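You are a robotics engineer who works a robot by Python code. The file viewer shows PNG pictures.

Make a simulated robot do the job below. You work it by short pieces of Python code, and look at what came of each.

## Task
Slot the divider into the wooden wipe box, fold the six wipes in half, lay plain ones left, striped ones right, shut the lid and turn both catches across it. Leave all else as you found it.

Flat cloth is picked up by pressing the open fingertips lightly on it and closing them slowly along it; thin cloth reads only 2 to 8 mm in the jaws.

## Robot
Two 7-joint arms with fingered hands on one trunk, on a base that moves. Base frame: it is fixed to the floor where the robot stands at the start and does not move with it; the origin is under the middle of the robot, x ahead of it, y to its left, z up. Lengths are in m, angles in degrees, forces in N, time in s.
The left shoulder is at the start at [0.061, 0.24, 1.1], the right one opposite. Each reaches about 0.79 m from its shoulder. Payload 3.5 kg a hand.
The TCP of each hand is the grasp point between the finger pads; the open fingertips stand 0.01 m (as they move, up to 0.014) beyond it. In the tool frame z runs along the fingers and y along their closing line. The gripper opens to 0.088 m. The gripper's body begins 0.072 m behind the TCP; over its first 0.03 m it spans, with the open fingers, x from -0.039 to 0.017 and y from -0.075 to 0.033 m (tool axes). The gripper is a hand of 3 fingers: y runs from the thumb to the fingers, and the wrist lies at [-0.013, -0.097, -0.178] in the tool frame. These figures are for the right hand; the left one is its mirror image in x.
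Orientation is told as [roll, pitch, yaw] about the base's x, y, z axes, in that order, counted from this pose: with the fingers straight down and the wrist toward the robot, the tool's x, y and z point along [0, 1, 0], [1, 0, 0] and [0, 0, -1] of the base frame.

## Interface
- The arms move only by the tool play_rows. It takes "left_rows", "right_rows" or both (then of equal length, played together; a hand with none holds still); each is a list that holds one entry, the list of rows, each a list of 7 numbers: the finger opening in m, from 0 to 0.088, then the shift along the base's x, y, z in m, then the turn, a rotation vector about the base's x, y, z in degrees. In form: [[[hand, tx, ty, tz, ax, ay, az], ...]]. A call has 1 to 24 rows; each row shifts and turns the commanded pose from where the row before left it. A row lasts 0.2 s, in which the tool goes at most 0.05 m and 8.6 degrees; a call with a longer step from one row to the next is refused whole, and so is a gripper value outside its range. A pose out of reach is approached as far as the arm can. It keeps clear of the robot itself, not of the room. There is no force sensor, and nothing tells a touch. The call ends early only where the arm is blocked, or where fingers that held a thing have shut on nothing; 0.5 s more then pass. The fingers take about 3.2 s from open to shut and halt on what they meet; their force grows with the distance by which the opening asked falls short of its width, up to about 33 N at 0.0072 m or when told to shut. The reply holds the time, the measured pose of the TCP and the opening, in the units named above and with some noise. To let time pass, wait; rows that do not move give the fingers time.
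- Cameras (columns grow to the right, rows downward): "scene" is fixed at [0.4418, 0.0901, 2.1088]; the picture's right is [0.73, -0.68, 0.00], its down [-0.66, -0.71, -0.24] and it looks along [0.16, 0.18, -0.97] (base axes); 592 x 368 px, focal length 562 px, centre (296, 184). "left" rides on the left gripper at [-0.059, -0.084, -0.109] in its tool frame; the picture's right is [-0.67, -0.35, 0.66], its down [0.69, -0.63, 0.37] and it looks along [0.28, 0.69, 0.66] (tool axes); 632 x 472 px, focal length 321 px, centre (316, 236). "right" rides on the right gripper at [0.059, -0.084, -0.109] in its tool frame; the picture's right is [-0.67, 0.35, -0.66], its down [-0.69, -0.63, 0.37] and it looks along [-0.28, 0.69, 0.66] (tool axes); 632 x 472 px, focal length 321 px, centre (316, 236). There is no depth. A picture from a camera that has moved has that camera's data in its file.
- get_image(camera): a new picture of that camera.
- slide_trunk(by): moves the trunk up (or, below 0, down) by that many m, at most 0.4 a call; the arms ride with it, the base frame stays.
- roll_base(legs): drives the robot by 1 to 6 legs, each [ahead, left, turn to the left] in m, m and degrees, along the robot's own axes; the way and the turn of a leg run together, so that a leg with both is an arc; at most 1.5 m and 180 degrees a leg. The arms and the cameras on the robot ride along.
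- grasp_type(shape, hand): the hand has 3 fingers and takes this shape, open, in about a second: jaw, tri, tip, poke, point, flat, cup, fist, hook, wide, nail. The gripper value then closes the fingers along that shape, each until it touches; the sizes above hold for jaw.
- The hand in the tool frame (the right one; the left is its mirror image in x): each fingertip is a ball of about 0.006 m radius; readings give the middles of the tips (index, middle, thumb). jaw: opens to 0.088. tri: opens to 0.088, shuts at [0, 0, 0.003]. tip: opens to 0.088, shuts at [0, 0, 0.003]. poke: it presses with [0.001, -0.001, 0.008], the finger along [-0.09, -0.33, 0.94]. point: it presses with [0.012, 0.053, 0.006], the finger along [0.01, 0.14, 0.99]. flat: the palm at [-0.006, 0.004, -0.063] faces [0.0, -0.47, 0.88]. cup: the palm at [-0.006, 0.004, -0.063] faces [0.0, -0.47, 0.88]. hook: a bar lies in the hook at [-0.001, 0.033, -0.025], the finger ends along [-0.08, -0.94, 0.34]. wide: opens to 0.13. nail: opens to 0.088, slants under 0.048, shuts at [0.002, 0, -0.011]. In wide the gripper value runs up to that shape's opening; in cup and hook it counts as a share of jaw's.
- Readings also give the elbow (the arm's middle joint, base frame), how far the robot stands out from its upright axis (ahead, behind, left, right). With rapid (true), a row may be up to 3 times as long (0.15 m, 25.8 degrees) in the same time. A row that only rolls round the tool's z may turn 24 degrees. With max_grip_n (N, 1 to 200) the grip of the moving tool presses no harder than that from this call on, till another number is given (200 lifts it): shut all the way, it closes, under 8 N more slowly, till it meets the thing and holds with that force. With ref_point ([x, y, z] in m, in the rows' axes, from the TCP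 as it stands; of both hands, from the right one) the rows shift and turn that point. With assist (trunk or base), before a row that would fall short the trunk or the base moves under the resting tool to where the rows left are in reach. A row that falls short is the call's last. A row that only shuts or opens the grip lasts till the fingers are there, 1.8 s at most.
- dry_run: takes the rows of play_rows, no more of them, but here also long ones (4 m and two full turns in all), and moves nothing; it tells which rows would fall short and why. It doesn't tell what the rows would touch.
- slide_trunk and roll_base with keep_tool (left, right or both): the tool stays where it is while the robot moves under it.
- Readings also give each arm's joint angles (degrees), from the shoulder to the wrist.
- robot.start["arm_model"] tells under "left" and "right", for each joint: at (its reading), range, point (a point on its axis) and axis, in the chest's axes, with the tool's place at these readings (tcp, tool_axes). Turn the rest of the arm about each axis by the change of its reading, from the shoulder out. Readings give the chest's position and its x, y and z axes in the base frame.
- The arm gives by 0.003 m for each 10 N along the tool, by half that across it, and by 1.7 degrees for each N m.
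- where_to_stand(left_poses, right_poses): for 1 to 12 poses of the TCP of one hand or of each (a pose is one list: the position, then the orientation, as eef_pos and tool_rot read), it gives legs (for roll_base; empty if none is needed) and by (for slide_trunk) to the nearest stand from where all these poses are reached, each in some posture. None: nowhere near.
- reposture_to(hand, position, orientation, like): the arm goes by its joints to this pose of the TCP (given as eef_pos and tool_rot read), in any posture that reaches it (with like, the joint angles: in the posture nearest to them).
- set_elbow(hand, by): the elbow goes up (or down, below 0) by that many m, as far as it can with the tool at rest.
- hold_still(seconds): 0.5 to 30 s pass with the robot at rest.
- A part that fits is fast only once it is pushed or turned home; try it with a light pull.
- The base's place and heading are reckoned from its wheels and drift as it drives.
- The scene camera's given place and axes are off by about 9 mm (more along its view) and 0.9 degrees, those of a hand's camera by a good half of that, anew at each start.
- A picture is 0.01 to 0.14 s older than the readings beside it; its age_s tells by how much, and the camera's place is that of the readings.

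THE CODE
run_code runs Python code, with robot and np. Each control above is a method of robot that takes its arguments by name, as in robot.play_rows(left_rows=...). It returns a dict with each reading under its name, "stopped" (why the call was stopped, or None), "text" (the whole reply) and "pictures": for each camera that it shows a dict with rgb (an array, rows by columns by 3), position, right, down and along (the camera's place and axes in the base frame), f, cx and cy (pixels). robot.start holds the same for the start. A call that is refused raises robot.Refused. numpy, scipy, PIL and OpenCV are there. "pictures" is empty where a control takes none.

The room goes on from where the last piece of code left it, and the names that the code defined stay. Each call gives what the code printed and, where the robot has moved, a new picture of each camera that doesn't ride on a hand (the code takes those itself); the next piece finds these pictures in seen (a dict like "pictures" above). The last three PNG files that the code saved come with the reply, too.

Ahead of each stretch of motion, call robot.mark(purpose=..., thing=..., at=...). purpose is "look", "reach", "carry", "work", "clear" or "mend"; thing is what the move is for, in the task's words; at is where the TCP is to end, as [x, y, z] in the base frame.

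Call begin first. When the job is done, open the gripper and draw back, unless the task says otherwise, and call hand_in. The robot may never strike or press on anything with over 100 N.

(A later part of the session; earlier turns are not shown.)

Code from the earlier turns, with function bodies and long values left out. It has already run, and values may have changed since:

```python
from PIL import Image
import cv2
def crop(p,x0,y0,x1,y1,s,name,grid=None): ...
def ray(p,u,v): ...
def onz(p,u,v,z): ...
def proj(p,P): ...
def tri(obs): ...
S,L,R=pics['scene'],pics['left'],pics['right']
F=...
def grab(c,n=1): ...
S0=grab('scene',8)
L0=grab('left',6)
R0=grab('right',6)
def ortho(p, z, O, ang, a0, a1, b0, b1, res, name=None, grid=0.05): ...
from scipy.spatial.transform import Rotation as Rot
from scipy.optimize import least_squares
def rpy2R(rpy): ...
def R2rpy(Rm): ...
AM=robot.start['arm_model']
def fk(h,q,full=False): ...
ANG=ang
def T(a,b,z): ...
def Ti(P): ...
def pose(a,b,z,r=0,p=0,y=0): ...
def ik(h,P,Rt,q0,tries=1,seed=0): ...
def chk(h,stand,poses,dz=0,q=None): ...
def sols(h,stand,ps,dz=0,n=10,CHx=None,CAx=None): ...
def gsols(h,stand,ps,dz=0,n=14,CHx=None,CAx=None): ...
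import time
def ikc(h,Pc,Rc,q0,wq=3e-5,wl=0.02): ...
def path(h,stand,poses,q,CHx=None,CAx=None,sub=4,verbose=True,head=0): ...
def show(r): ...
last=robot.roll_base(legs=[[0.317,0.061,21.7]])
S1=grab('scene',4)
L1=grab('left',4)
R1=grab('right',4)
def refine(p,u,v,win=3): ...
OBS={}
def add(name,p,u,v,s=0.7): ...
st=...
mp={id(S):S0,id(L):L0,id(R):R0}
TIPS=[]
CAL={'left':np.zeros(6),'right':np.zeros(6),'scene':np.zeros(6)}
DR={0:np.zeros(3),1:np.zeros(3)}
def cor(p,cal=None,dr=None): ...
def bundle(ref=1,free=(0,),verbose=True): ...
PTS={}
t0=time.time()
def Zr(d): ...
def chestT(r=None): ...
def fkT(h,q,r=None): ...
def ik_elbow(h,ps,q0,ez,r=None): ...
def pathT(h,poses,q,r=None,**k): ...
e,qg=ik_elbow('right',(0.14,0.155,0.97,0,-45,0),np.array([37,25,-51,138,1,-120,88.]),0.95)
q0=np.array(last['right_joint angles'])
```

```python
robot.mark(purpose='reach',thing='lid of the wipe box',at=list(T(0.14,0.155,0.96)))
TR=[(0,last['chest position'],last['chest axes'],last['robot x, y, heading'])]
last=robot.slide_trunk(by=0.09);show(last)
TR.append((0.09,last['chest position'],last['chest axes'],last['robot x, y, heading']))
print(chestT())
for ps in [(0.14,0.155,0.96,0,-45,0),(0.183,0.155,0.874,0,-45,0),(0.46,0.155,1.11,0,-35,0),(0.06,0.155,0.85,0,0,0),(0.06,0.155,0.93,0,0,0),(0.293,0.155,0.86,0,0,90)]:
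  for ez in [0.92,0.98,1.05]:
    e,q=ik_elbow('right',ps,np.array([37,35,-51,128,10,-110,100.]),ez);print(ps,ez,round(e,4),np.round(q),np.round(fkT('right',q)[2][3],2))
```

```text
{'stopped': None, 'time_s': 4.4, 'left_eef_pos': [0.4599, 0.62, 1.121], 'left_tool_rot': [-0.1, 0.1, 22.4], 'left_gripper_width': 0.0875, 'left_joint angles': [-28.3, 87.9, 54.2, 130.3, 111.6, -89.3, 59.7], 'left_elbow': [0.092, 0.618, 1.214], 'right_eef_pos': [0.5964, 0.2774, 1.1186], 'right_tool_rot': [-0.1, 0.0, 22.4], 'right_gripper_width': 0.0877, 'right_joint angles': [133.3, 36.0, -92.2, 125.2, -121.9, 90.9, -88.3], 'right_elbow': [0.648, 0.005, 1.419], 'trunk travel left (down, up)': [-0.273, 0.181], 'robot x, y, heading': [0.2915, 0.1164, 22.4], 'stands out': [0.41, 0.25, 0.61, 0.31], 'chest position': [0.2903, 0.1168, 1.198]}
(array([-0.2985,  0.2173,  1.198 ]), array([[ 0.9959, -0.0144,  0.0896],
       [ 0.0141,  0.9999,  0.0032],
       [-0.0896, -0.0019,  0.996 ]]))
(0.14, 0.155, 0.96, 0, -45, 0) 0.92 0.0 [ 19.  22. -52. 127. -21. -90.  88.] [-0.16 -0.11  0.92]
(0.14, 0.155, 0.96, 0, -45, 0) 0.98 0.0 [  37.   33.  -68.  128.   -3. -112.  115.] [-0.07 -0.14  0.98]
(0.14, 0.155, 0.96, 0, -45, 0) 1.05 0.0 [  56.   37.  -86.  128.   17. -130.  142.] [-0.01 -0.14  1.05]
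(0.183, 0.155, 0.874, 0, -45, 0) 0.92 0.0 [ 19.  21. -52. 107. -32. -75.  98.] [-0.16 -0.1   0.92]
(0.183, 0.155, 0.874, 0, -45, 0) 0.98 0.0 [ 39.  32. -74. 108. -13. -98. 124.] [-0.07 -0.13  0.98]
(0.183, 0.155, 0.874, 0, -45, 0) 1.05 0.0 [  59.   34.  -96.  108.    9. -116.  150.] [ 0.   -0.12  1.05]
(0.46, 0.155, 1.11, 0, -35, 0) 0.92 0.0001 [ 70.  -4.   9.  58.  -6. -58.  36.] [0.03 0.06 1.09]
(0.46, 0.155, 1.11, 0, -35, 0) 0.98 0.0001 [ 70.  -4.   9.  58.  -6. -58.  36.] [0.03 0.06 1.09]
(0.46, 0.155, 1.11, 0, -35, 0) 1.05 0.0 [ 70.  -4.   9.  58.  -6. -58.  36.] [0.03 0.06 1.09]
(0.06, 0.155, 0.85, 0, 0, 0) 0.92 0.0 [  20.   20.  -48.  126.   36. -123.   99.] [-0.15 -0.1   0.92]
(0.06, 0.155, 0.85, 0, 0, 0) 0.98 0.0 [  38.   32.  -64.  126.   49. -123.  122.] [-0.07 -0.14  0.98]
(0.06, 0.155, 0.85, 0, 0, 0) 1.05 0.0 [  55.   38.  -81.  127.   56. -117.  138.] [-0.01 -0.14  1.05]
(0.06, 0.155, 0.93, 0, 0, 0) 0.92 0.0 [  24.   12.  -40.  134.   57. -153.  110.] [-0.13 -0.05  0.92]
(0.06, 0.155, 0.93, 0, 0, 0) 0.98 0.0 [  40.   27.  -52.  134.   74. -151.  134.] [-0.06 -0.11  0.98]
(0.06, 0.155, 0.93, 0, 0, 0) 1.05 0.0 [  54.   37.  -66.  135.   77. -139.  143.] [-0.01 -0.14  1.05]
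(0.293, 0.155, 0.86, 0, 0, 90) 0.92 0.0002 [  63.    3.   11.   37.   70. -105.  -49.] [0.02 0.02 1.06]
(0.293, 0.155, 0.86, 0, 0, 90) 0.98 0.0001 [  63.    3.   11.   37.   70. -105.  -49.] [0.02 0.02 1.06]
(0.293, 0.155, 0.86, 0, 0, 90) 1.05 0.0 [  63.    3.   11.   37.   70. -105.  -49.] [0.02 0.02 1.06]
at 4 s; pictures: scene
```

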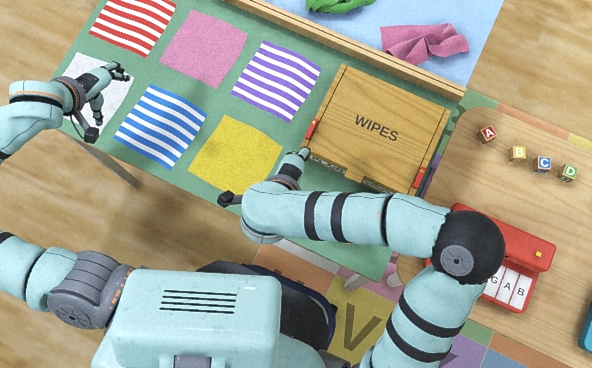

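```python
STAND=1
def G(c,n=3):
    p=grab(c,n);p['stand']=STAND;p['last']=last;return p
L2=G('left');R2=G('right')
def Tpose(ps):
    return list(T(*ps[:3])),list(R2rpy(Zr(ANG)@rpy2R(ps[3:])))
BY=-0.4
ps=(0.14,0.155,0.96,0,-45,BY)
e,qg=ik_elbow('right',ps,np.array([37,35,-51,128,10,-110,100.]),0.95)
q0=np.array(last['right_joint angles'])
for s in np.linspace(0,1,11):
    P,Rt,pts=fkT('right',q0+(qg-q0)*s);print(round(s,1),P,'wrist',pts[5],'elbow',pts[3])
P,o=Tpose(ps)
last=robot.reposture_to(hand='right',position=P,orientation=o,like=list(qg));show(last)
R3=G('right')
def big(p,name,s=2): Image.fromarray(p['rgb']).resize((int(p['rgb'].shape[1]*s),int(p['rgb'].shape[0]*s)),Image.BICUBIC).save(name)
big(R3,'r.png');big(R2,'r2.png')
```

```text
0.0 [0.0426 0.2517 1.12  ] wrist [-0.0544  0.2381  1.2977] elbow [-0.008  -0.0181  1.4194]
0.1 [-0.0105  0.2977  1.0789] wrist [-0.0405  0.233   1.2689] elbow [ 0.0233 -0.0267  1.374 ]
0.2 [-0.0636  0.3413  1.0758] wrist [-0.03    0.2269  1.2399] elbow [ 0.046  -0.0373  1.324 ]
0.3 [-0.0946  0.3769  1.1048] wrist [-0.0226  0.2197  1.2109] elbow [ 0.0594 -0.0492  1.2709]
0.4 [-0.0899  0.3982  1.1478] wrist [-0.0183  0.2115  1.1821] elbow [ 0.0629 -0.0621  1.2162]
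0.5 [-0.0498  0.4005  1.1827] wrist [-0.0169  0.2024  1.1536] elbow [ 0.0565 -0.0754  1.1619]
0.6 [0.0129 0.3816 1.1916] wrist [-0.0183  0.1924  1.1255] elbow [ 0.0402 -0.0886  1.1094]
0.7 [0.0789 0.3429 1.1669] wrist [-0.0225  0.1814  1.0976] elbow [ 0.0145 -0.1011  1.0605]
0.8 [0.1294 0.2884 1.1119] wrist [-0.0298  0.1697  1.0702] elbow [-0.0197 -0.1126  1.0168]
0.9 [0.1513 0.2237 1.038 ] wrist [-0.0403  0.1571  1.0434] elbow [-0.0615 -0.1224  0.9795]
1.0 [0.14  0.155 0.96 ] wrist [-0.0543  0.1438  1.0174] elbow [-0.1096 -0.1301  0.95  ]
{'stopped': None, 'time_s': 8.6, 'left_eef_pos': [0.4595, 0.6195, 1.1225], 'left_tool_rot': [-0.2, 0.1, 22.4], 'left_gripper_width': 0.0875, 'left_joint angles': [-28.4, 87.9, 54.6, 130.1, 112.1, -89.6, 59.6], 'left_elbow': [0.092, 0.618, 1.214], 'right_eef_pos': [0.7208, 0.221, 0.9603], 'right_tool_rot': [0.0, -44.8, 21.3], 'right_gripper_width': 0.0877, 'right_joint angles': [32.0, 30.2, -63.4, 128.1, -8.3, -107.1, 107.1], 'right_elbow': [0.609, -0.136, 0.959], 'trunk travel left (down, up)': [-0.273, 0.181], 'robot x, y, heading': [0.2915, 0.1164, 22.4], 'stands out': [0.48, 0.25, 0.61, 0.42], 'chest position': [0.2904, 0.116, 1.1973]}
at 9 s; pictures: scene, r.png, r2.png
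```

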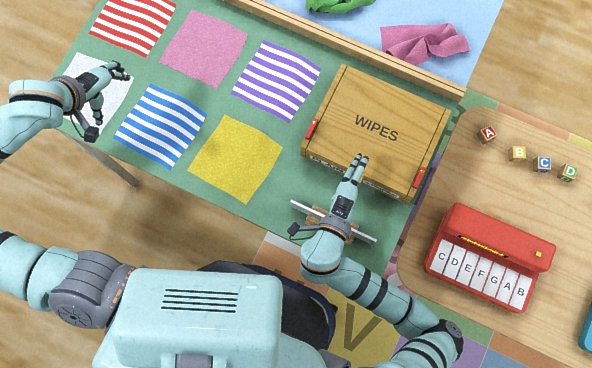

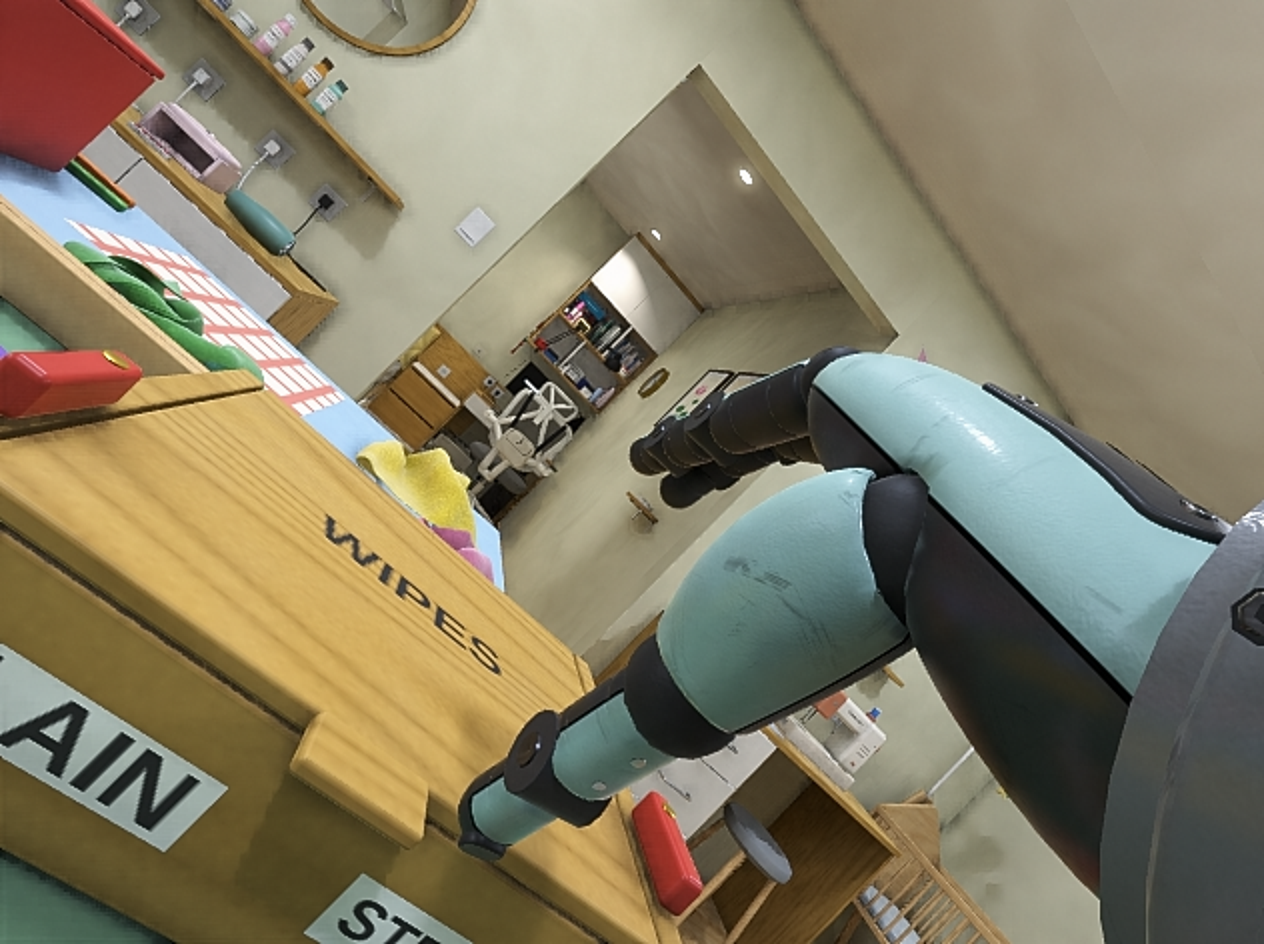

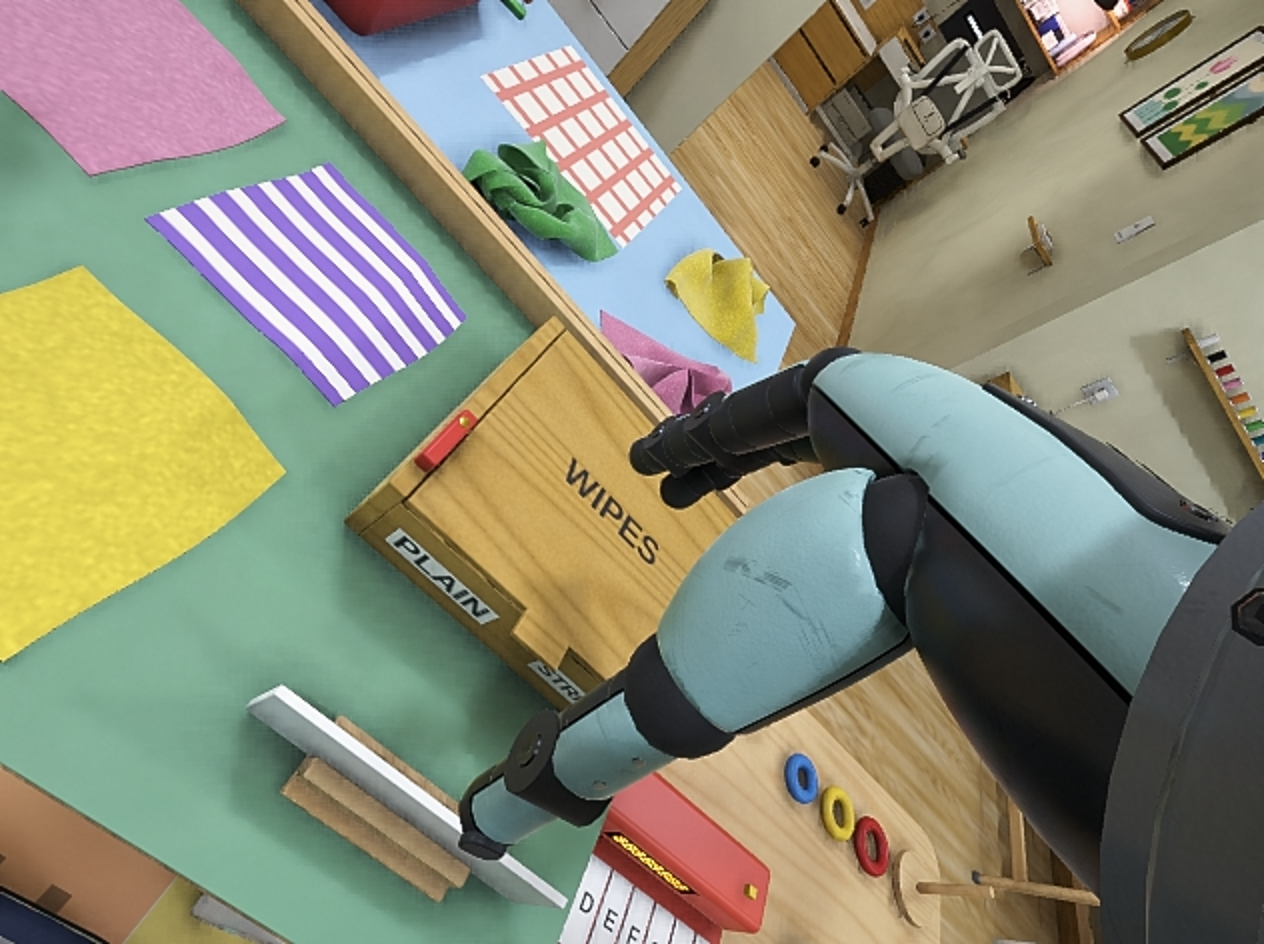

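```python
for n,(u,v) in dict(wpurFL=(146,218),wpurBL=(328,163),wpurBR=(466,319),wpurFR=(335,406),wpinFR=(91,175),wpinBR=(286,120),wyelBL=(82,266),wyelBR=(287,471),wyelFR=(3,661),boxFLb=(345,521),boxFLt=(392,480),boxBLt=(555,317),pinL=(465,421),tabL=(513,632),divTL=(278,690),divBL=(249,709),divTR=(563,904),standFL=(281,794),standFR=(441,902)).items(): add(n,R2,u/2,v/2,0.8)
for n,(u,v) in dict(pinL=(115,358),tabL=(299,759),tabR=(422,838),boxBLt=(245,369),boxBRt=(586,660)).items(): add(n,R3,u/2,v/2,1.2)
ZT=bundle()
def overlay(p,pts,name,box=None,s=2,lines=()):
    q=cor(p);x0,y0,x1,y1=box or (0,0,p['rgb'].shape[1],p['rgb'].shape[0])
    a=np.array(Image.fromarray(p['rgb'][y0:y1,x0:x1]).resize((int((x1-x0)*s),int((y1-y0)*s)),Image.BICUBIC))
    f=lambda P:tuple(int(round(v)) for v in (proj(q,T(*P))-[x0,y0])*s)
    vis=lambda P:(T(*P)-q['position'])@q['along']>0.02
    for P in pts:
        if vis(P): cv2.drawMarker(a,f(P),(255,0,255),cv2.MARKER_CROSS,10,1)
    for A,B in lines:
        if vis(A) and vis(B): cv2.line(a,f(A),f(B),(255,0,255),1,cv2.LINE_AA)
    Image.fromarray(a).save(name)
tl,tr=Ti(PTS['tabL']),Ti(PTS['tabR'])
overlay(R3,[tl,tr,tl-[0,0,0.008],tr-[0,0,0.008],tl+[0.019,0,0],tr+[0.019,0,0]],'a.png',(120,330,260,450),8)
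```

```text
left [-0.0503 -0.6779 -1.8265] [ 0.051  -0.0457 -0.2613]
right [ 3.8449 -1.6892 -4.1097] [-0.0616  0.4614  0.1579]
scene [ 3.1954  1.3683 -2.5067] [-0.5899 -0.3803  0.6138]
drift {0: (array([-0.9245, -3.9152]), np.float64(0.10850818210308716)), 1: (array([0., 0.]), np.float64(0.0))} zt 0.802248309159865 cost 41.624185416042835
wpurBR [0.4036 0.3432 0.8016] [1.4 0.7 0.3 2.3 0.6]
wpurFR [0.2409 0.3554 0.8022] [0.3 0.5 0.1 0.7 0.6]
wpurFL [0.2492 0.5216 0.8019] [0.7 0.6 0.3 1.1 0.9]
wpurBL [0.4137 0.5101 0.802 ] [1.2 0.7 0.8 0.2]
wpinBR [0.4125 0.5525 0.8023] [0.4 1.2 1.6 0.6 0.4]
wpinFR [0.2447 0.5576 0.803 ] [0.7 1.2 1.1 0.8]
wpinFL [0.2476 0.7225 0.8025] [0.6 0.6]
wpinBL [0.4133 0.7174 0.8021] [0.8 0.9]
wyelBR [0.1775 0.3433 0.8026] [0.7 0.6 0.4 0.7 1. ]
wyelBL [0.1932 0.5091 0.8025] [0.7 0.3 0.2 0.8 0.6]
wyelFL [0.0269 0.5258 0.8026] [0.5 0.5 0.4]
wbluBR [0.1764 0.5491 0.8023] [0.6 1.1]
wbluBL [0.1882 0.7151 0.8021] [0.2 0.5 0.5]
wbluFL [0.0229 0.7296 0.8019] [0.6 0.6 1.2]
wbluFR [0.0102 0.5632 0.802 ] [0.5 1.4]
wwhiBR [0.1843 0.7599 0.8021] [0.2 0.2 0.4]
wwhiBL [0.1849 0.9263 0.8022] [0.1 0.1]
wwhiFR [0.0179 0.7623 0.8023] [0.2 0.3]
wredFR [0.2439 0.7588 0.8023] [0.8 0.4 0.5]
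wyelFR [0.0123 0.3614 0.8026] [1.4 0.7 0.7 1.2]
wredFL [0.2417 0.9258 0.8022] [0.6 0.7]
divTL [0.0562 0.2617 0.8612] [0.4 0.5 0.3 0.1 0.5]
divTR [0.0536 0.0507 0.8602] [0.  0.3 0.7 0.9]
divBL [0.0539 0.2609 0.8071] [1.3 0.6 1.4 0.6 0.8]
boxFLb [0.1771 0.2936 0.8023] [0.  0.5 1.  1.3]
boxFLt [0.1783 0.2944 0.8773] [0.  1.1 1.  1.7]
boxBLt [0.404  0.2924 0.8783] [0.7 0.7 0.3 0.5 0.4]
boxFRt [0.1735 0.0166 0.8776] [0.1 0.1]
boxFRb [0.1764 0.0173 0.7995] [0.4 0.4 0.5]
boxBRt [0.4038 0.015  0.8774] [1.2 0.1 1.3]
tabL [0.1565 0.1744 0.8772] [1.  0.6 0.6 0.8 0.9 0.2]
tabR [0.1574 0.1349 0.8772] [0.6 1.1 0.1 0.6]
tabcorner [-0.0203  0.0011  0.7967] [0. 0.]
pinL [0.2366 0.2884 0.8971] [0.2 0.6 0.4 0.4 0.1]
pinR [0.2358 0.022  0.8939] [0.4 0.5]
standFL [0.03   0.2162 0.8048] [0.7 0.7 0.1 0.3 0.3]
standFR [0.0297 0.0973 0.8049] [0.6 1.  1.2 1.3 0.5]
[[ 0.3  1.1]
 [-0.1 -1. ]
 [-0.1  0.4]
 [ 0.5 -1.2]]
at 9 s; pictures: a.png
```

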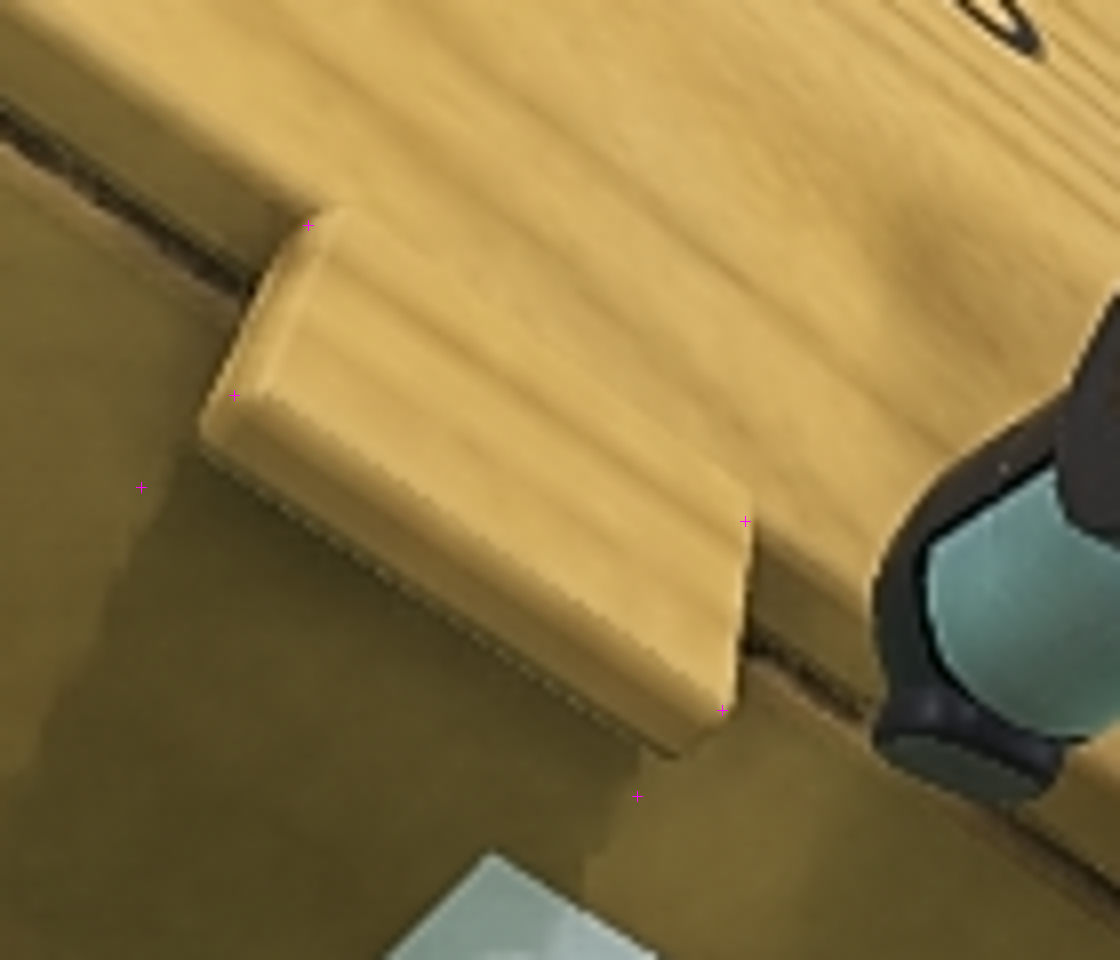

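```python
from scipy.spatial.transform import Slerp
def cur(h,r=None):
    r=last if r is None else r
    return np.array(r[h+'_eef_pos']),rpy2R(r[h+'_tool_rot'])
def curT(h,r=None):
    P,Rt=cur(h,r);return np.r_[Ti(P),R2rpy(Zr(-ANG)@Rt)]
WCMD={'left':0.088,'right':0.088}
CMD={}
def mkrows(h,wps,start=None,vmax=0.045,amax=8.0):
    # wps: (a,b,z,r,p,y,w[,n]) in table frame; w is commanded through that leg
    P,Rt=start if start is not None else cur(h)
    rows=[]
    for wp in wps:
        P1=T(*wp[:3]);R1_=Zr(ANG)@(rpy2R(wp[3:6]))
        d=P1-P;rv=Rot.from_matrix(R1_@Rt.T).as_rotvec(degrees=True)
        n=max(1,int(np.ceil(np.linalg.norm(d)/vmax-1e-9)),int(np.ceil(np.linalg.norm(rv)/amax-1e-9)))
        if len(wp)>7: n=max(n,wp[7])
        for i in range(n): rows.append([float(wp[6])]+list(d/n)+list(rv/n))
        P,Rt=P1,R1_
    return rows,(P,Rt)
def go(h,wps,dry=False,usecmd=False,quiet=False,vmax=0.045,amax=8.0,**kw):
    global last
    rows,end=mkrows(h,wps,CMD.get(h) if usecmd else None,vmax,amax)
    if dry:
        d=robot.dry_run(**{h+'_rows':[rows]});print(len(rows),d['text']);return d
    for i in range(0,len(rows),24):
        last=robot.play_rows(**{h+'_rows':[rows[i:i+24]]},**kw)
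        if last['stopped']: break
    CMD[h]=end;WCMD[h]=wps[-1][6]
    if not quiet: st(h,len(rows))
    return last
def st(h,n=None):
    print(h,'rows',n,'t',last['time_s'],'stop',last['stopped'],'pose',np.round(curT(h),4),'w',last[h+'_gripper_width'],'q',last[h+'_joint angles'],'elbow',np.round(Ti(last[h+'_elbow']),3),'chest z',last['chest position'][2])
    extra=[l for l in last['text'].split('\n') if ':' not in l or l.split(':')[0] not in last]
    if extra: print(extra)
def tipsT(h,r=None):
    r=last if r is None else r
    P,Rt=cur(h,r);return np.array([Ti(P+Rt@np.array(t)) for t in r[h+'_fingertips']])
def tcp_from_thumb(th,rpy,w):
    return np.array(th)-rpy2R(rpy)@np.array([0,-(w/2+0.0063),0.0025])
o=(0,-45,BY);w=0.04
p1=tcp_from_thumb((0.141,0.155,0.857),o,w)
wps=[(0.145,0.155,0.925,*o,w,5),(*p1,*o,w,5)]
go('right',wps,dry=True)
robot.mark(purpose='reach',thing='lid tab',at=list(T(*p1)))
go('right',wps)
print(tipsT('right'),last['right_fingertips'])
R4=G('right');big(R4,'r.png')
```

```text
10 every row is in reach
right fingertips at the last pose, as now bent (base frame): [[0.769, 0.244, 0.91], [0.775, 0.232, 0.91], [0.705, 0.214, 0.841]]
right rows 10 t 11.0 stop None pose [  0.1574   0.1545   0.8773  -0.     -44.8     -0.341 ] w 0.0402 q [31.4, 30.7, -70.0, 112.9, -18.0, -97.1, 117.8] elbow [-0.102 -0.137  0.958] chest z 1.1979
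[[0.1772 0.1593 0.8936]
 [0.1779 0.1447 0.8937]
 [0.1399 0.1547 0.8576]] [[0.0049, 0.0255, 0.0023], [-0.0097, 0.0261, 0.0028], [0.0001, -0.0263, 0.0016]]
at 11 s; pictures: scene, r.png
```

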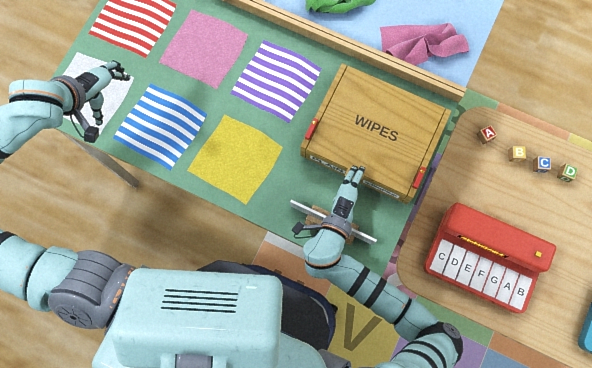

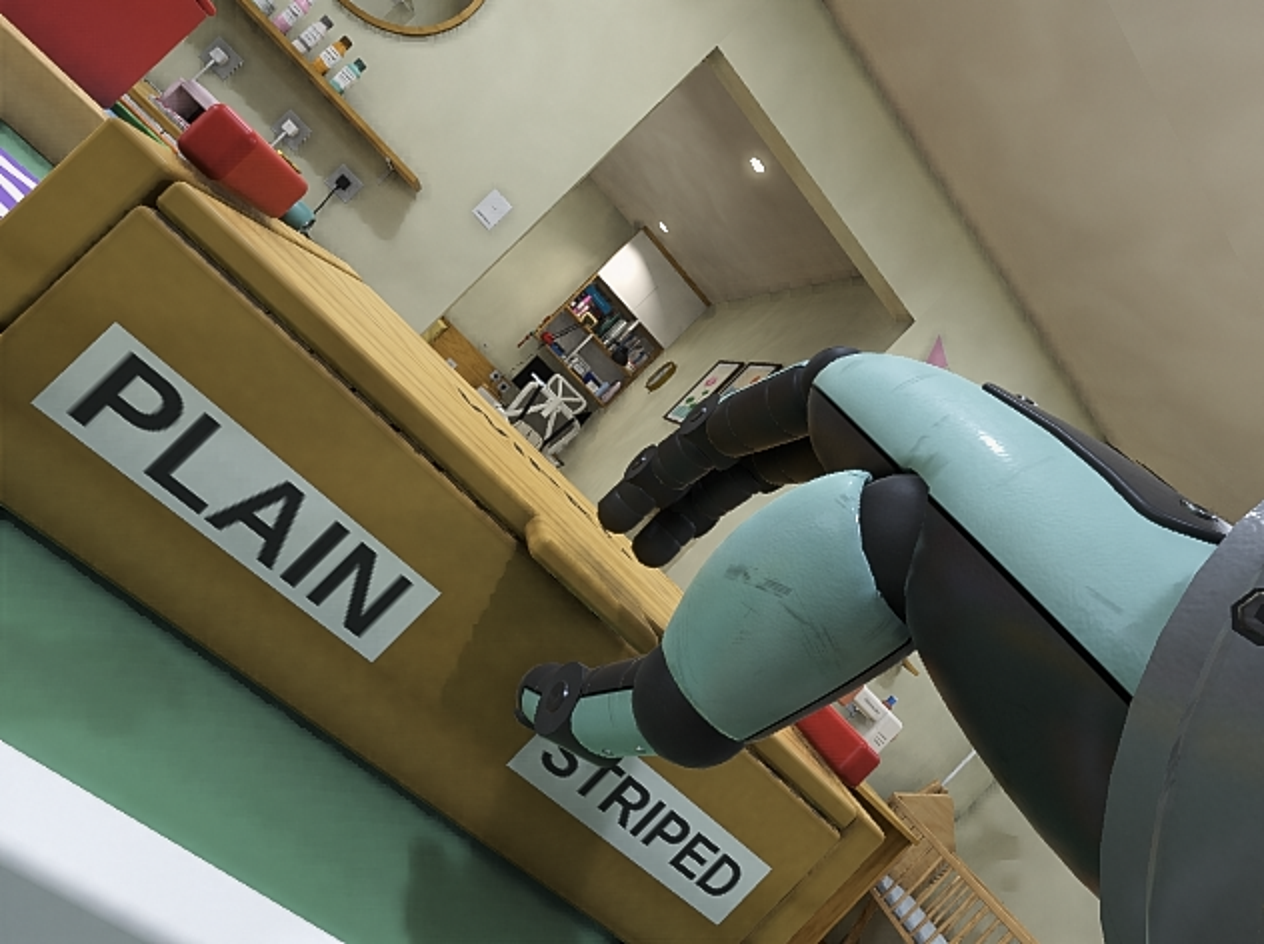

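```python
HG=np.array([0.402,0.873])
def lidpt(th,r,n):
    t=np.radians(th)
    return (HG[0]-r*np.cos(t)+n*np.sin(t),0.1545,HG[1]+r*np.sin(t)+n*np.cos(t))
o=(0,-45,BY)
wps=[(*tcp_from_thumb((0.166,0.1545,0.860),o,0.04),*o,0.04,2)]
for th,r,w in [(2,0.236,0.04),(6,0.235,0.04),(12,0.231,0.038),(19,0.227,0.035),(27,0.225,0.032),(36,0.224,0.029),(45,0.224,0.026)]:
    wps.append((*tcp_from_thumb(lidpt(th,r,-0.0085),o,w),*o,w))
go('right',wps,dry=True)
robot.mark(purpose='work',thing='open the lid of the wipe box',at=list(T(*wps[-1][:3])))
go('right',wps)
print(tipsT('right'))
R5=G('right');big(R5,'r.png');S5=G('scene');crop(S5,260,20,480,260,4,'s.png',20)
```

```text
9 every row is in reach
right fingertips at the last pose, as now bent (base frame): [[0.84, 0.272, 1.057], [0.845, 0.259, 1.057], [0.807, 0.254, 1.02]]
right rows 9 t 13.3 stop None pose [  0.2494   0.1547   1.0408  -0.4    -45.3     -0.041 ] w 0.0321 q [48.4, 31.5, -51.2, 117.9, 8.7, -99.8, 100.0] elbow [-0.021 -0.124  1.02 ] chest z 1.1974
[[0.2653 0.1591 1.0516]
 [0.2641 0.1461 1.0525]
 [0.2308 0.1545 1.0174]]
at 14 s; pictures: scene, r.png, s.png
```

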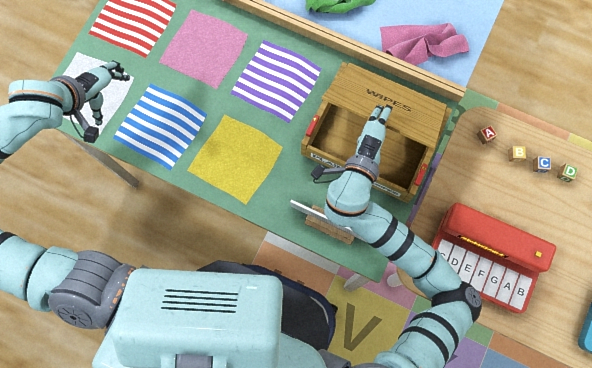

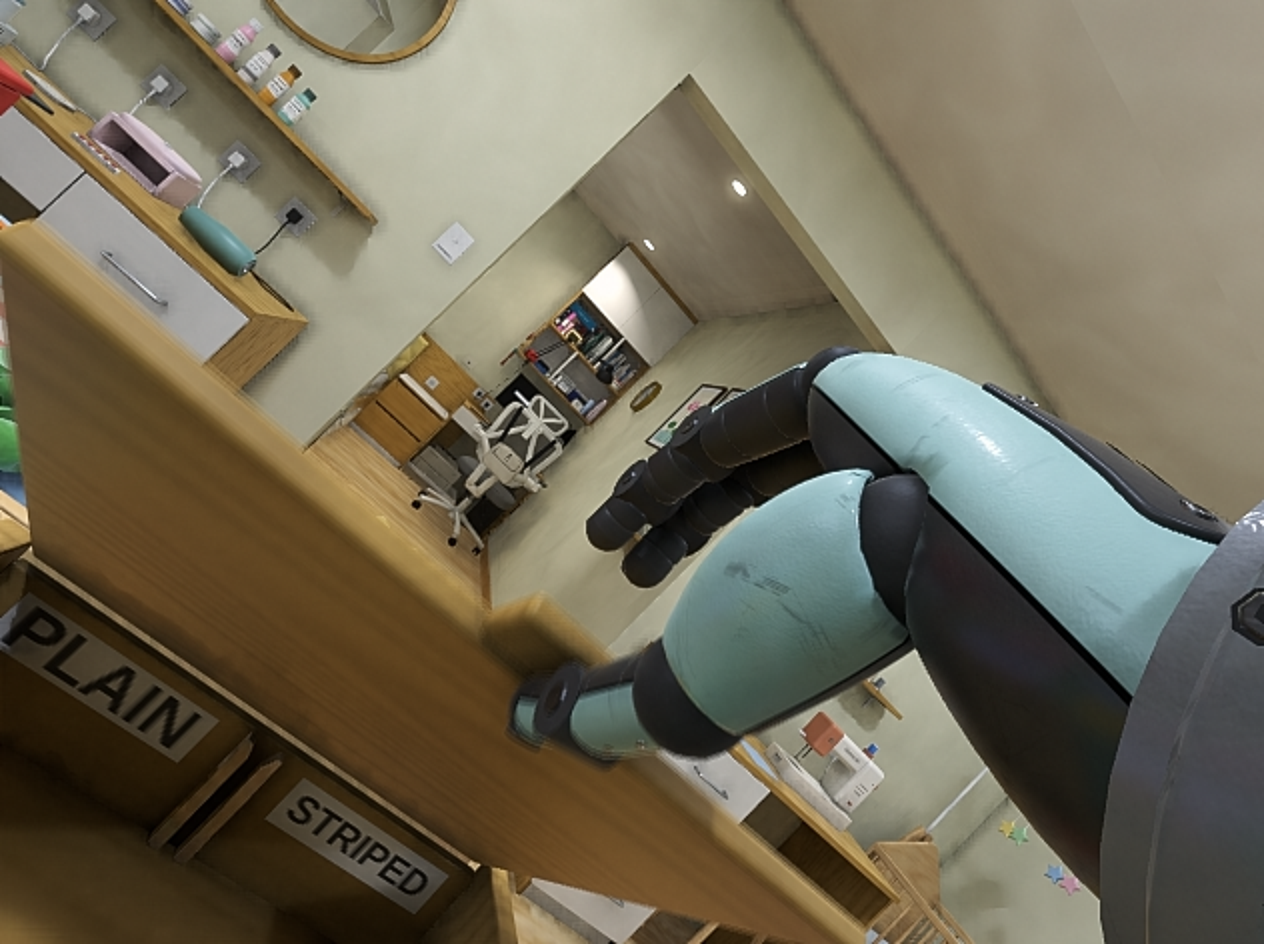

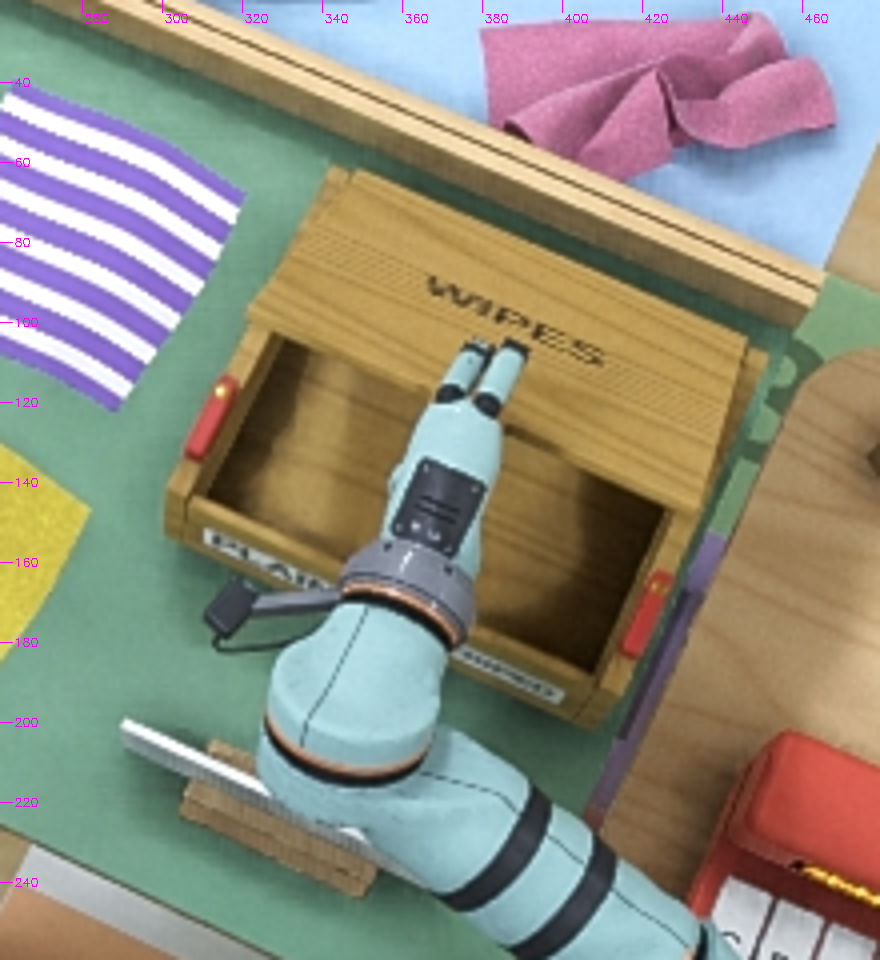

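```python
R5=G('right');S5=G('scene')
crop(R5,0,90,320,472,3,'a.png',20)
print(Ti(tri([(cor(R5),33/2,220/2),(cor(S5),260+247/4,20+313/4)])[0]))
def onb(p,u,v,b):
    q=cor(p);o,d=ray(q,u,v);e2=T(0,1,0)-T(0,0,0)
    t=(b-Ti(o)[1])/(d@e2);return Ti(o+d*t)
def ona(p,u,v,a):
    q=cor(p);o,d=ray(q,u,v);e1=T(1,0,0)-T(0,0,0)
    t=(a-Ti(o)[0])/(d@e1);return Ti(o+d*t)
def onZ(p,u,v,z): return Ti(onz(cor(p),u,v,z))
print('lid corner closed',onZ(R4,180/2,183/2,0.8775),onZ(S0,270+224/6,50+587/6,0.8775))
for b in (0.279,0.281): print(onb(R5,33/2,220/2,b),onb(R5,0,236/2,b),onb(R5,33/2,550/2,b))
```

```text
[0.2482 0.2802 1.0225]
lid corner closed [0.184  0.2812 0.8775] [0.1797 0.2791 0.8775]
[0.2446 0.279  1.0234] [0.2416 0.279  1.0188] [0.4179 0.279  0.8702]
[0.2488 0.281  1.0223] [0.2457 0.281  1.0174] [0.4275 0.281  0.8643]
at 14 s; pictures: a.png
```

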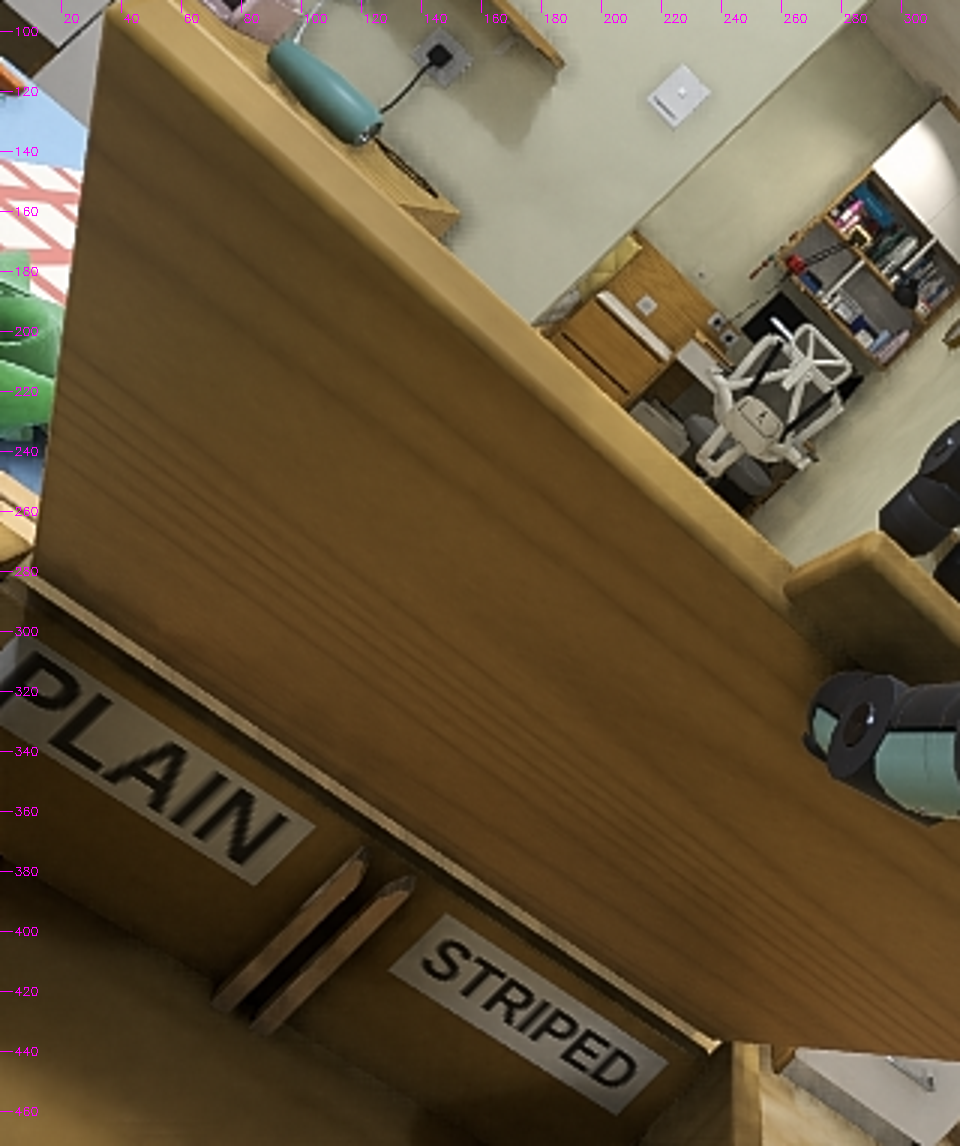

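```python
for b in (0.278,0.280,0.282):
    A=onb(R5,35.7,93.3,b);B=onb(R5,12,280,b);print(A,B,np.linalg.norm(A-B),np.degrees(np.arctan2(A[2]-B[2],B[0]-A[0])))
print(onb(R5,262,287,0.1745),onb(R5,292,267,0.1745),tipsT('right'))
crop(S5,310,40,460,160,7,'s.png',10)
r=robot.dry_run(right_rows=[[[0.03,0,0,0,0,0,0]]]);print(r['text'])
print(Ti(R5['position']),R5['read'])
```

```text
[0.243  0.278  1.0323] [0.415  0.278  0.8665] 0.2389034932836737 43.94280393281344
[0.2472 0.28   1.0314] [0.4246 0.28   0.8604] 0.24637997170476522 43.94280393281344
[0.2514 0.282  1.0305] [0.4342 0.282  0.8543] 0.25385645012585617 43.942803932813426
[0.2385 0.1745 1.0353] [0.2291 0.1745 1.0509] [[0.2653 0.1591 1.0516]
 [0.2641 0.1461 1.0525]
 [0.2308 0.1545 1.0174]]
every row is in reach
right fingertips at the last pose, as now bent (base frame): [[0.836, 0.271, 1.052], [0.841, 0.258, 1.052], [0.813, 0.257, 1.027]]
[0.1128 0.2143 1.0578] {'stopped': None, 'taken': ''}
at 14 s; pictures: scene, s.png
```

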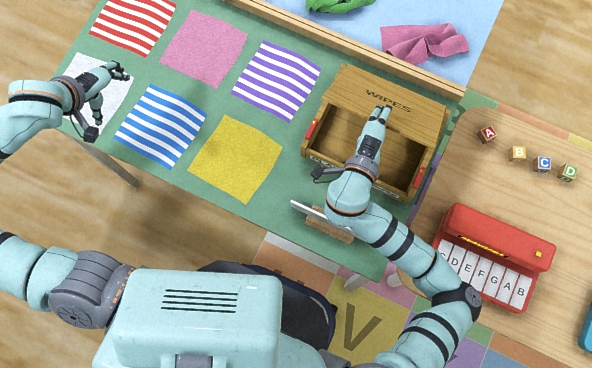

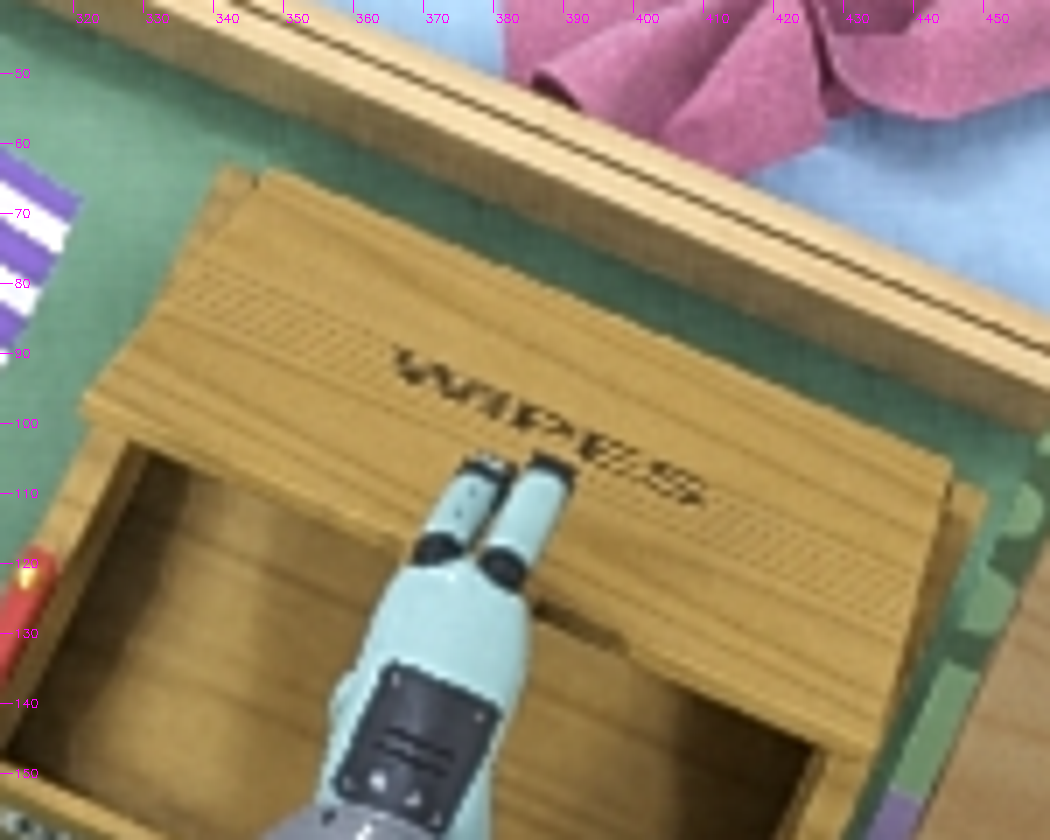

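```python
HG=np.array([0.404,0.873])
wps=[]
for th,r,w,p in [(53,0.222,0.027,-43),(62,0.218,0.027,-41),(71,0.214,0.028,-39),(80,0.210,0.030,-37),(88,0.207,0.032,-35),(94,0.205,0.034,-34),(99,0.204,0.035,-33)]:
    o=(0,p,BY);wps.append((*tcp_from_thumb(lidpt(th,r,-0.0095),o,w),*o,w))
go('right',wps,dry=True)
go('right',wps)
print(tipsT('right'))
time.sleep(0.6)
R6=G('right');big(R6,'r.png');S6=G('scene');crop(S6,290,0,490,220,4,'s.png',20)
```

```text
7 every row is in reach
right fingertips at the last pose, as now bent (base frame): [[1.02, 0.343, 1.099], [1.025, 0.33, 1.099], [0.993, 0.328, 1.08]]
right rows 7 t 16.6 stop None pose [  0.4453   0.1534   1.0912   0.4    -33.      -1.041 ] w 0.0351 q [76.6, 25.2, -47.7, 64.8, 28.3, -67.8, 79.1] elbow [ 0.057 -0.05   1.139] chest z 1.1976
[[0.4669 0.1581 1.1005]
 [0.4656 0.1444 1.1014]
 [0.4252 0.1537 1.0757]]
at 17 s; pictures: scene, r.png, s.png
```

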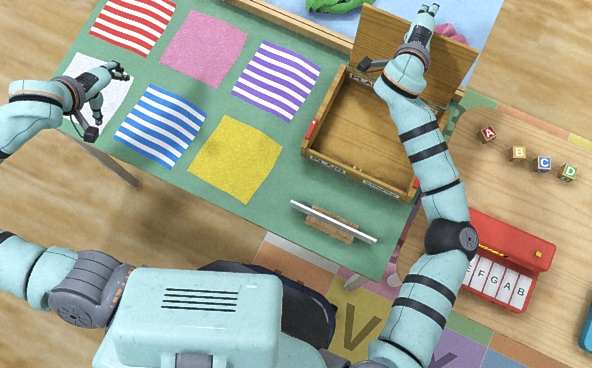

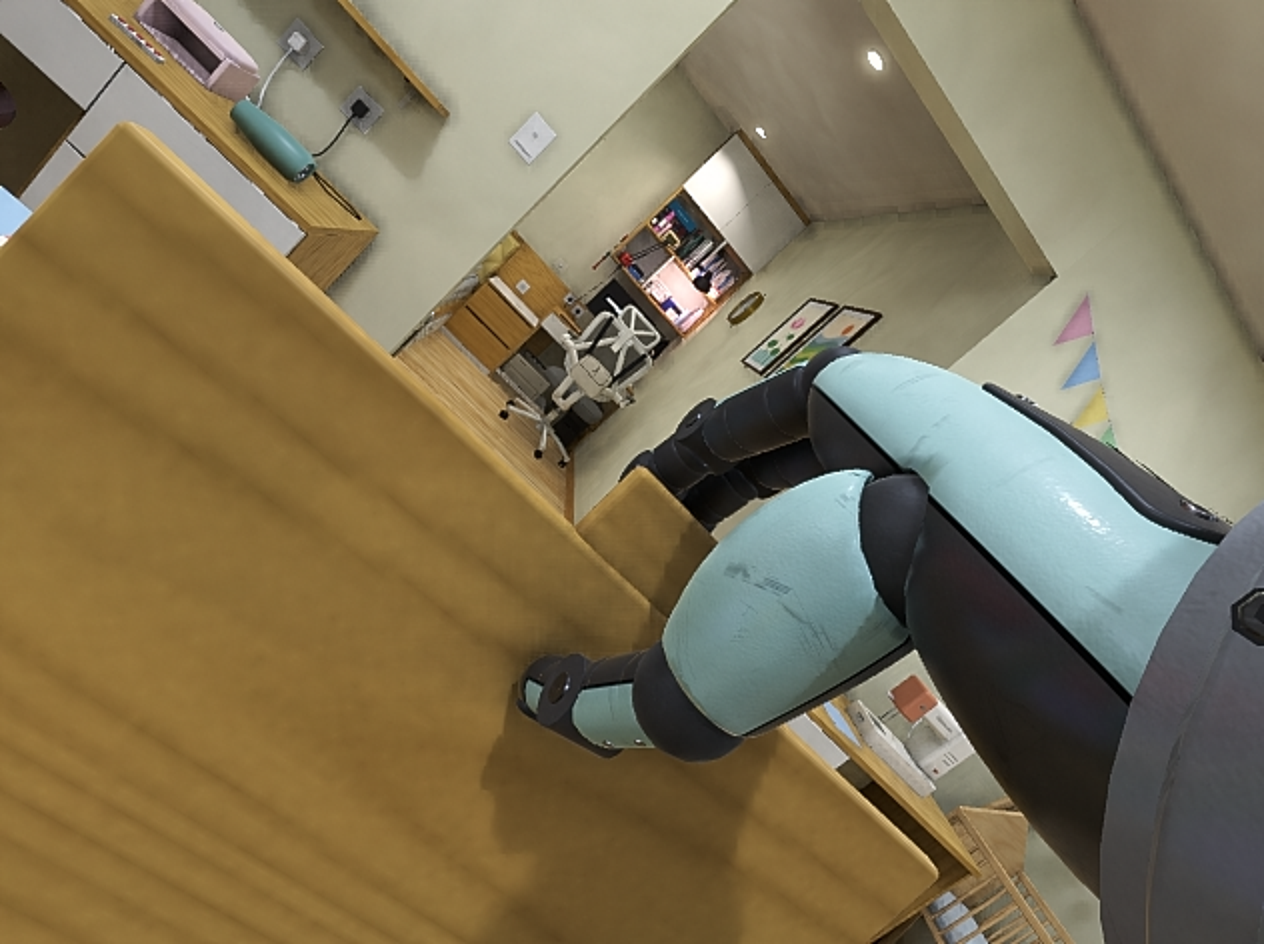

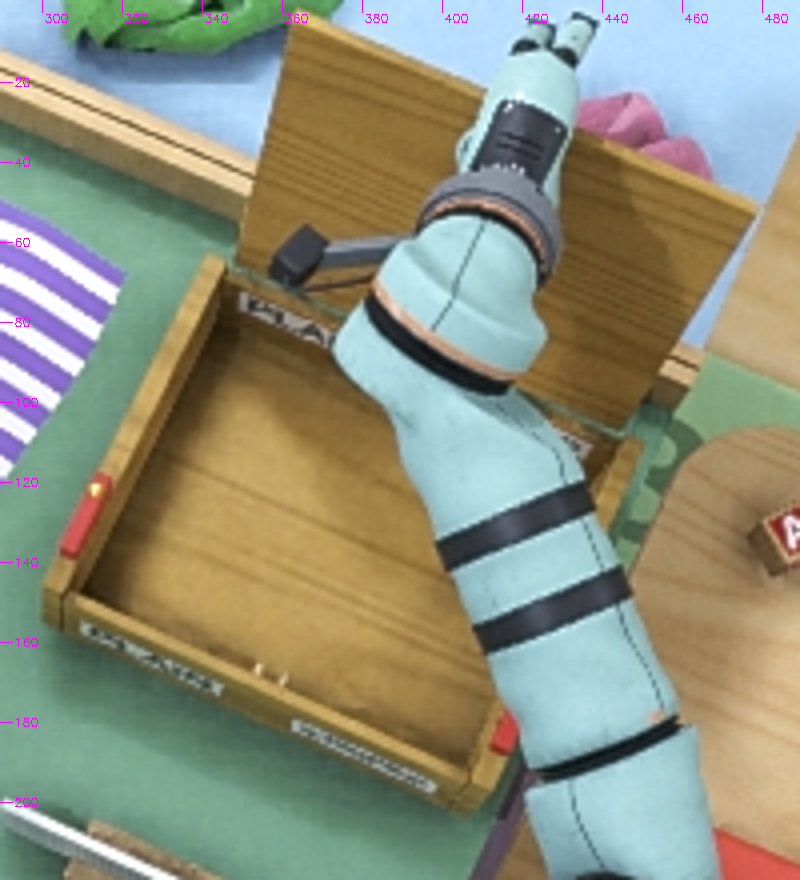

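```python
def lidang(P): return np.degrees(np.arctan2(P[2]-HG[1],HG[0]-P[0])),np.hypot(P[2]-HG[1],HG[0]-P[0])
A=onb(R6,122/2,122/2,0.279);B=onb(R6,0,251/2,0.279);print(A,B,lidang(A),np.degrees(np.arctan2(A[2]-B[2],B[0]-A[0])))
A=onb(R6,640/2,465/2,0.1745);B=onb(R6,577/2,530/2,0.1745);print(A,B,lidang(A),lidang(B))
A=Ti(tri([(cor(R6),61,61),(cor(S6),290+294/4,13/4)])[0]);print(A,lidang(A))
A=Ti(tri([(cor(R6),939/2,878/2),(cor(S6),290+757/4,208/4)])[0]);print(A,lidang(A))
print([lidang(t) for t in tipsT('right')])
```

```text
[0.4415 0.279  1.0984] [0.4374 0.279  1.0679] (np.float64(99.45290149441196), np.float64(0.22846481078185873)) 97.665372036591
[0.4337 0.1745 1.1216] [0.4294 0.1745 1.104 ] (np.float64(96.80312105783968), np.float64(0.2503656657570848)) (np.float64(96.27595194814084), np.float64(0.2323894485371987))
[0.4386 0.2776 1.0993] (np.float64(98.70008400697844), np.float64(0.2289577962901983))
[0.4335 0.0299 1.1011] (np.float64(97.36155571500255), np.float64(0.22994742953668795))
[(np.float64(105.44431799895419), np.float64(0.23606464965819596)), (np.float64(105.08555297033011), np.float64(0.23656889766994255)), (np.float64(95.97876721685758), np.float64(0.20376726073033513))]
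at 17 s; pictures: none, as the robot has not moved
```

```python
wps=[(0.443,0.1545,1.103,0,-33,BY,0.05,2),(0.438,0.1545,1.128,0,-33,BY,0.05,1),(0.40,0.1545,1.135,0,-27,BY,0.05),(0.35,0.155,1.11,0,-17,BY,0.05),(0.27,0.155,1.04,0,-3,BY,0.045)]
go('right',wps+[(0.055,0.156,0.90,0,0,-0.7,0.03),(0.055,0.156,0.845,0,0,-0.7,0.03)],dry=True)
robot.mark(purpose='clear',thing='lid of the wipe box',at=list(T(0.27,0.155,1.04)))
go('right',wps)
time.sleep(0.5)
R7=G('right');big(R7,'r.png');S7=G('scene');crop(S7,290,0,490,220,4,'s.png',20)
```

```text
17 every row is in reach
right fingertips at the last pose, as now bent (base frame): [[0.661, 0.204, 0.841], [0.666, 0.191, 0.842], [0.618, 0.182, 0.843]]
right rows 9 t 18.9 stop None pose [ 0.2707  0.1559  1.0397 -0.3    -3.     -0.141 ] w 0.0443 q [66.0, 28.7, -39.3, 97.0, 71.1, -119.9, 96.9] elbow [ 0.036 -0.088  1.096] chest z 1.1977
at 19 s; pictures: scene, r.png, s.png
```

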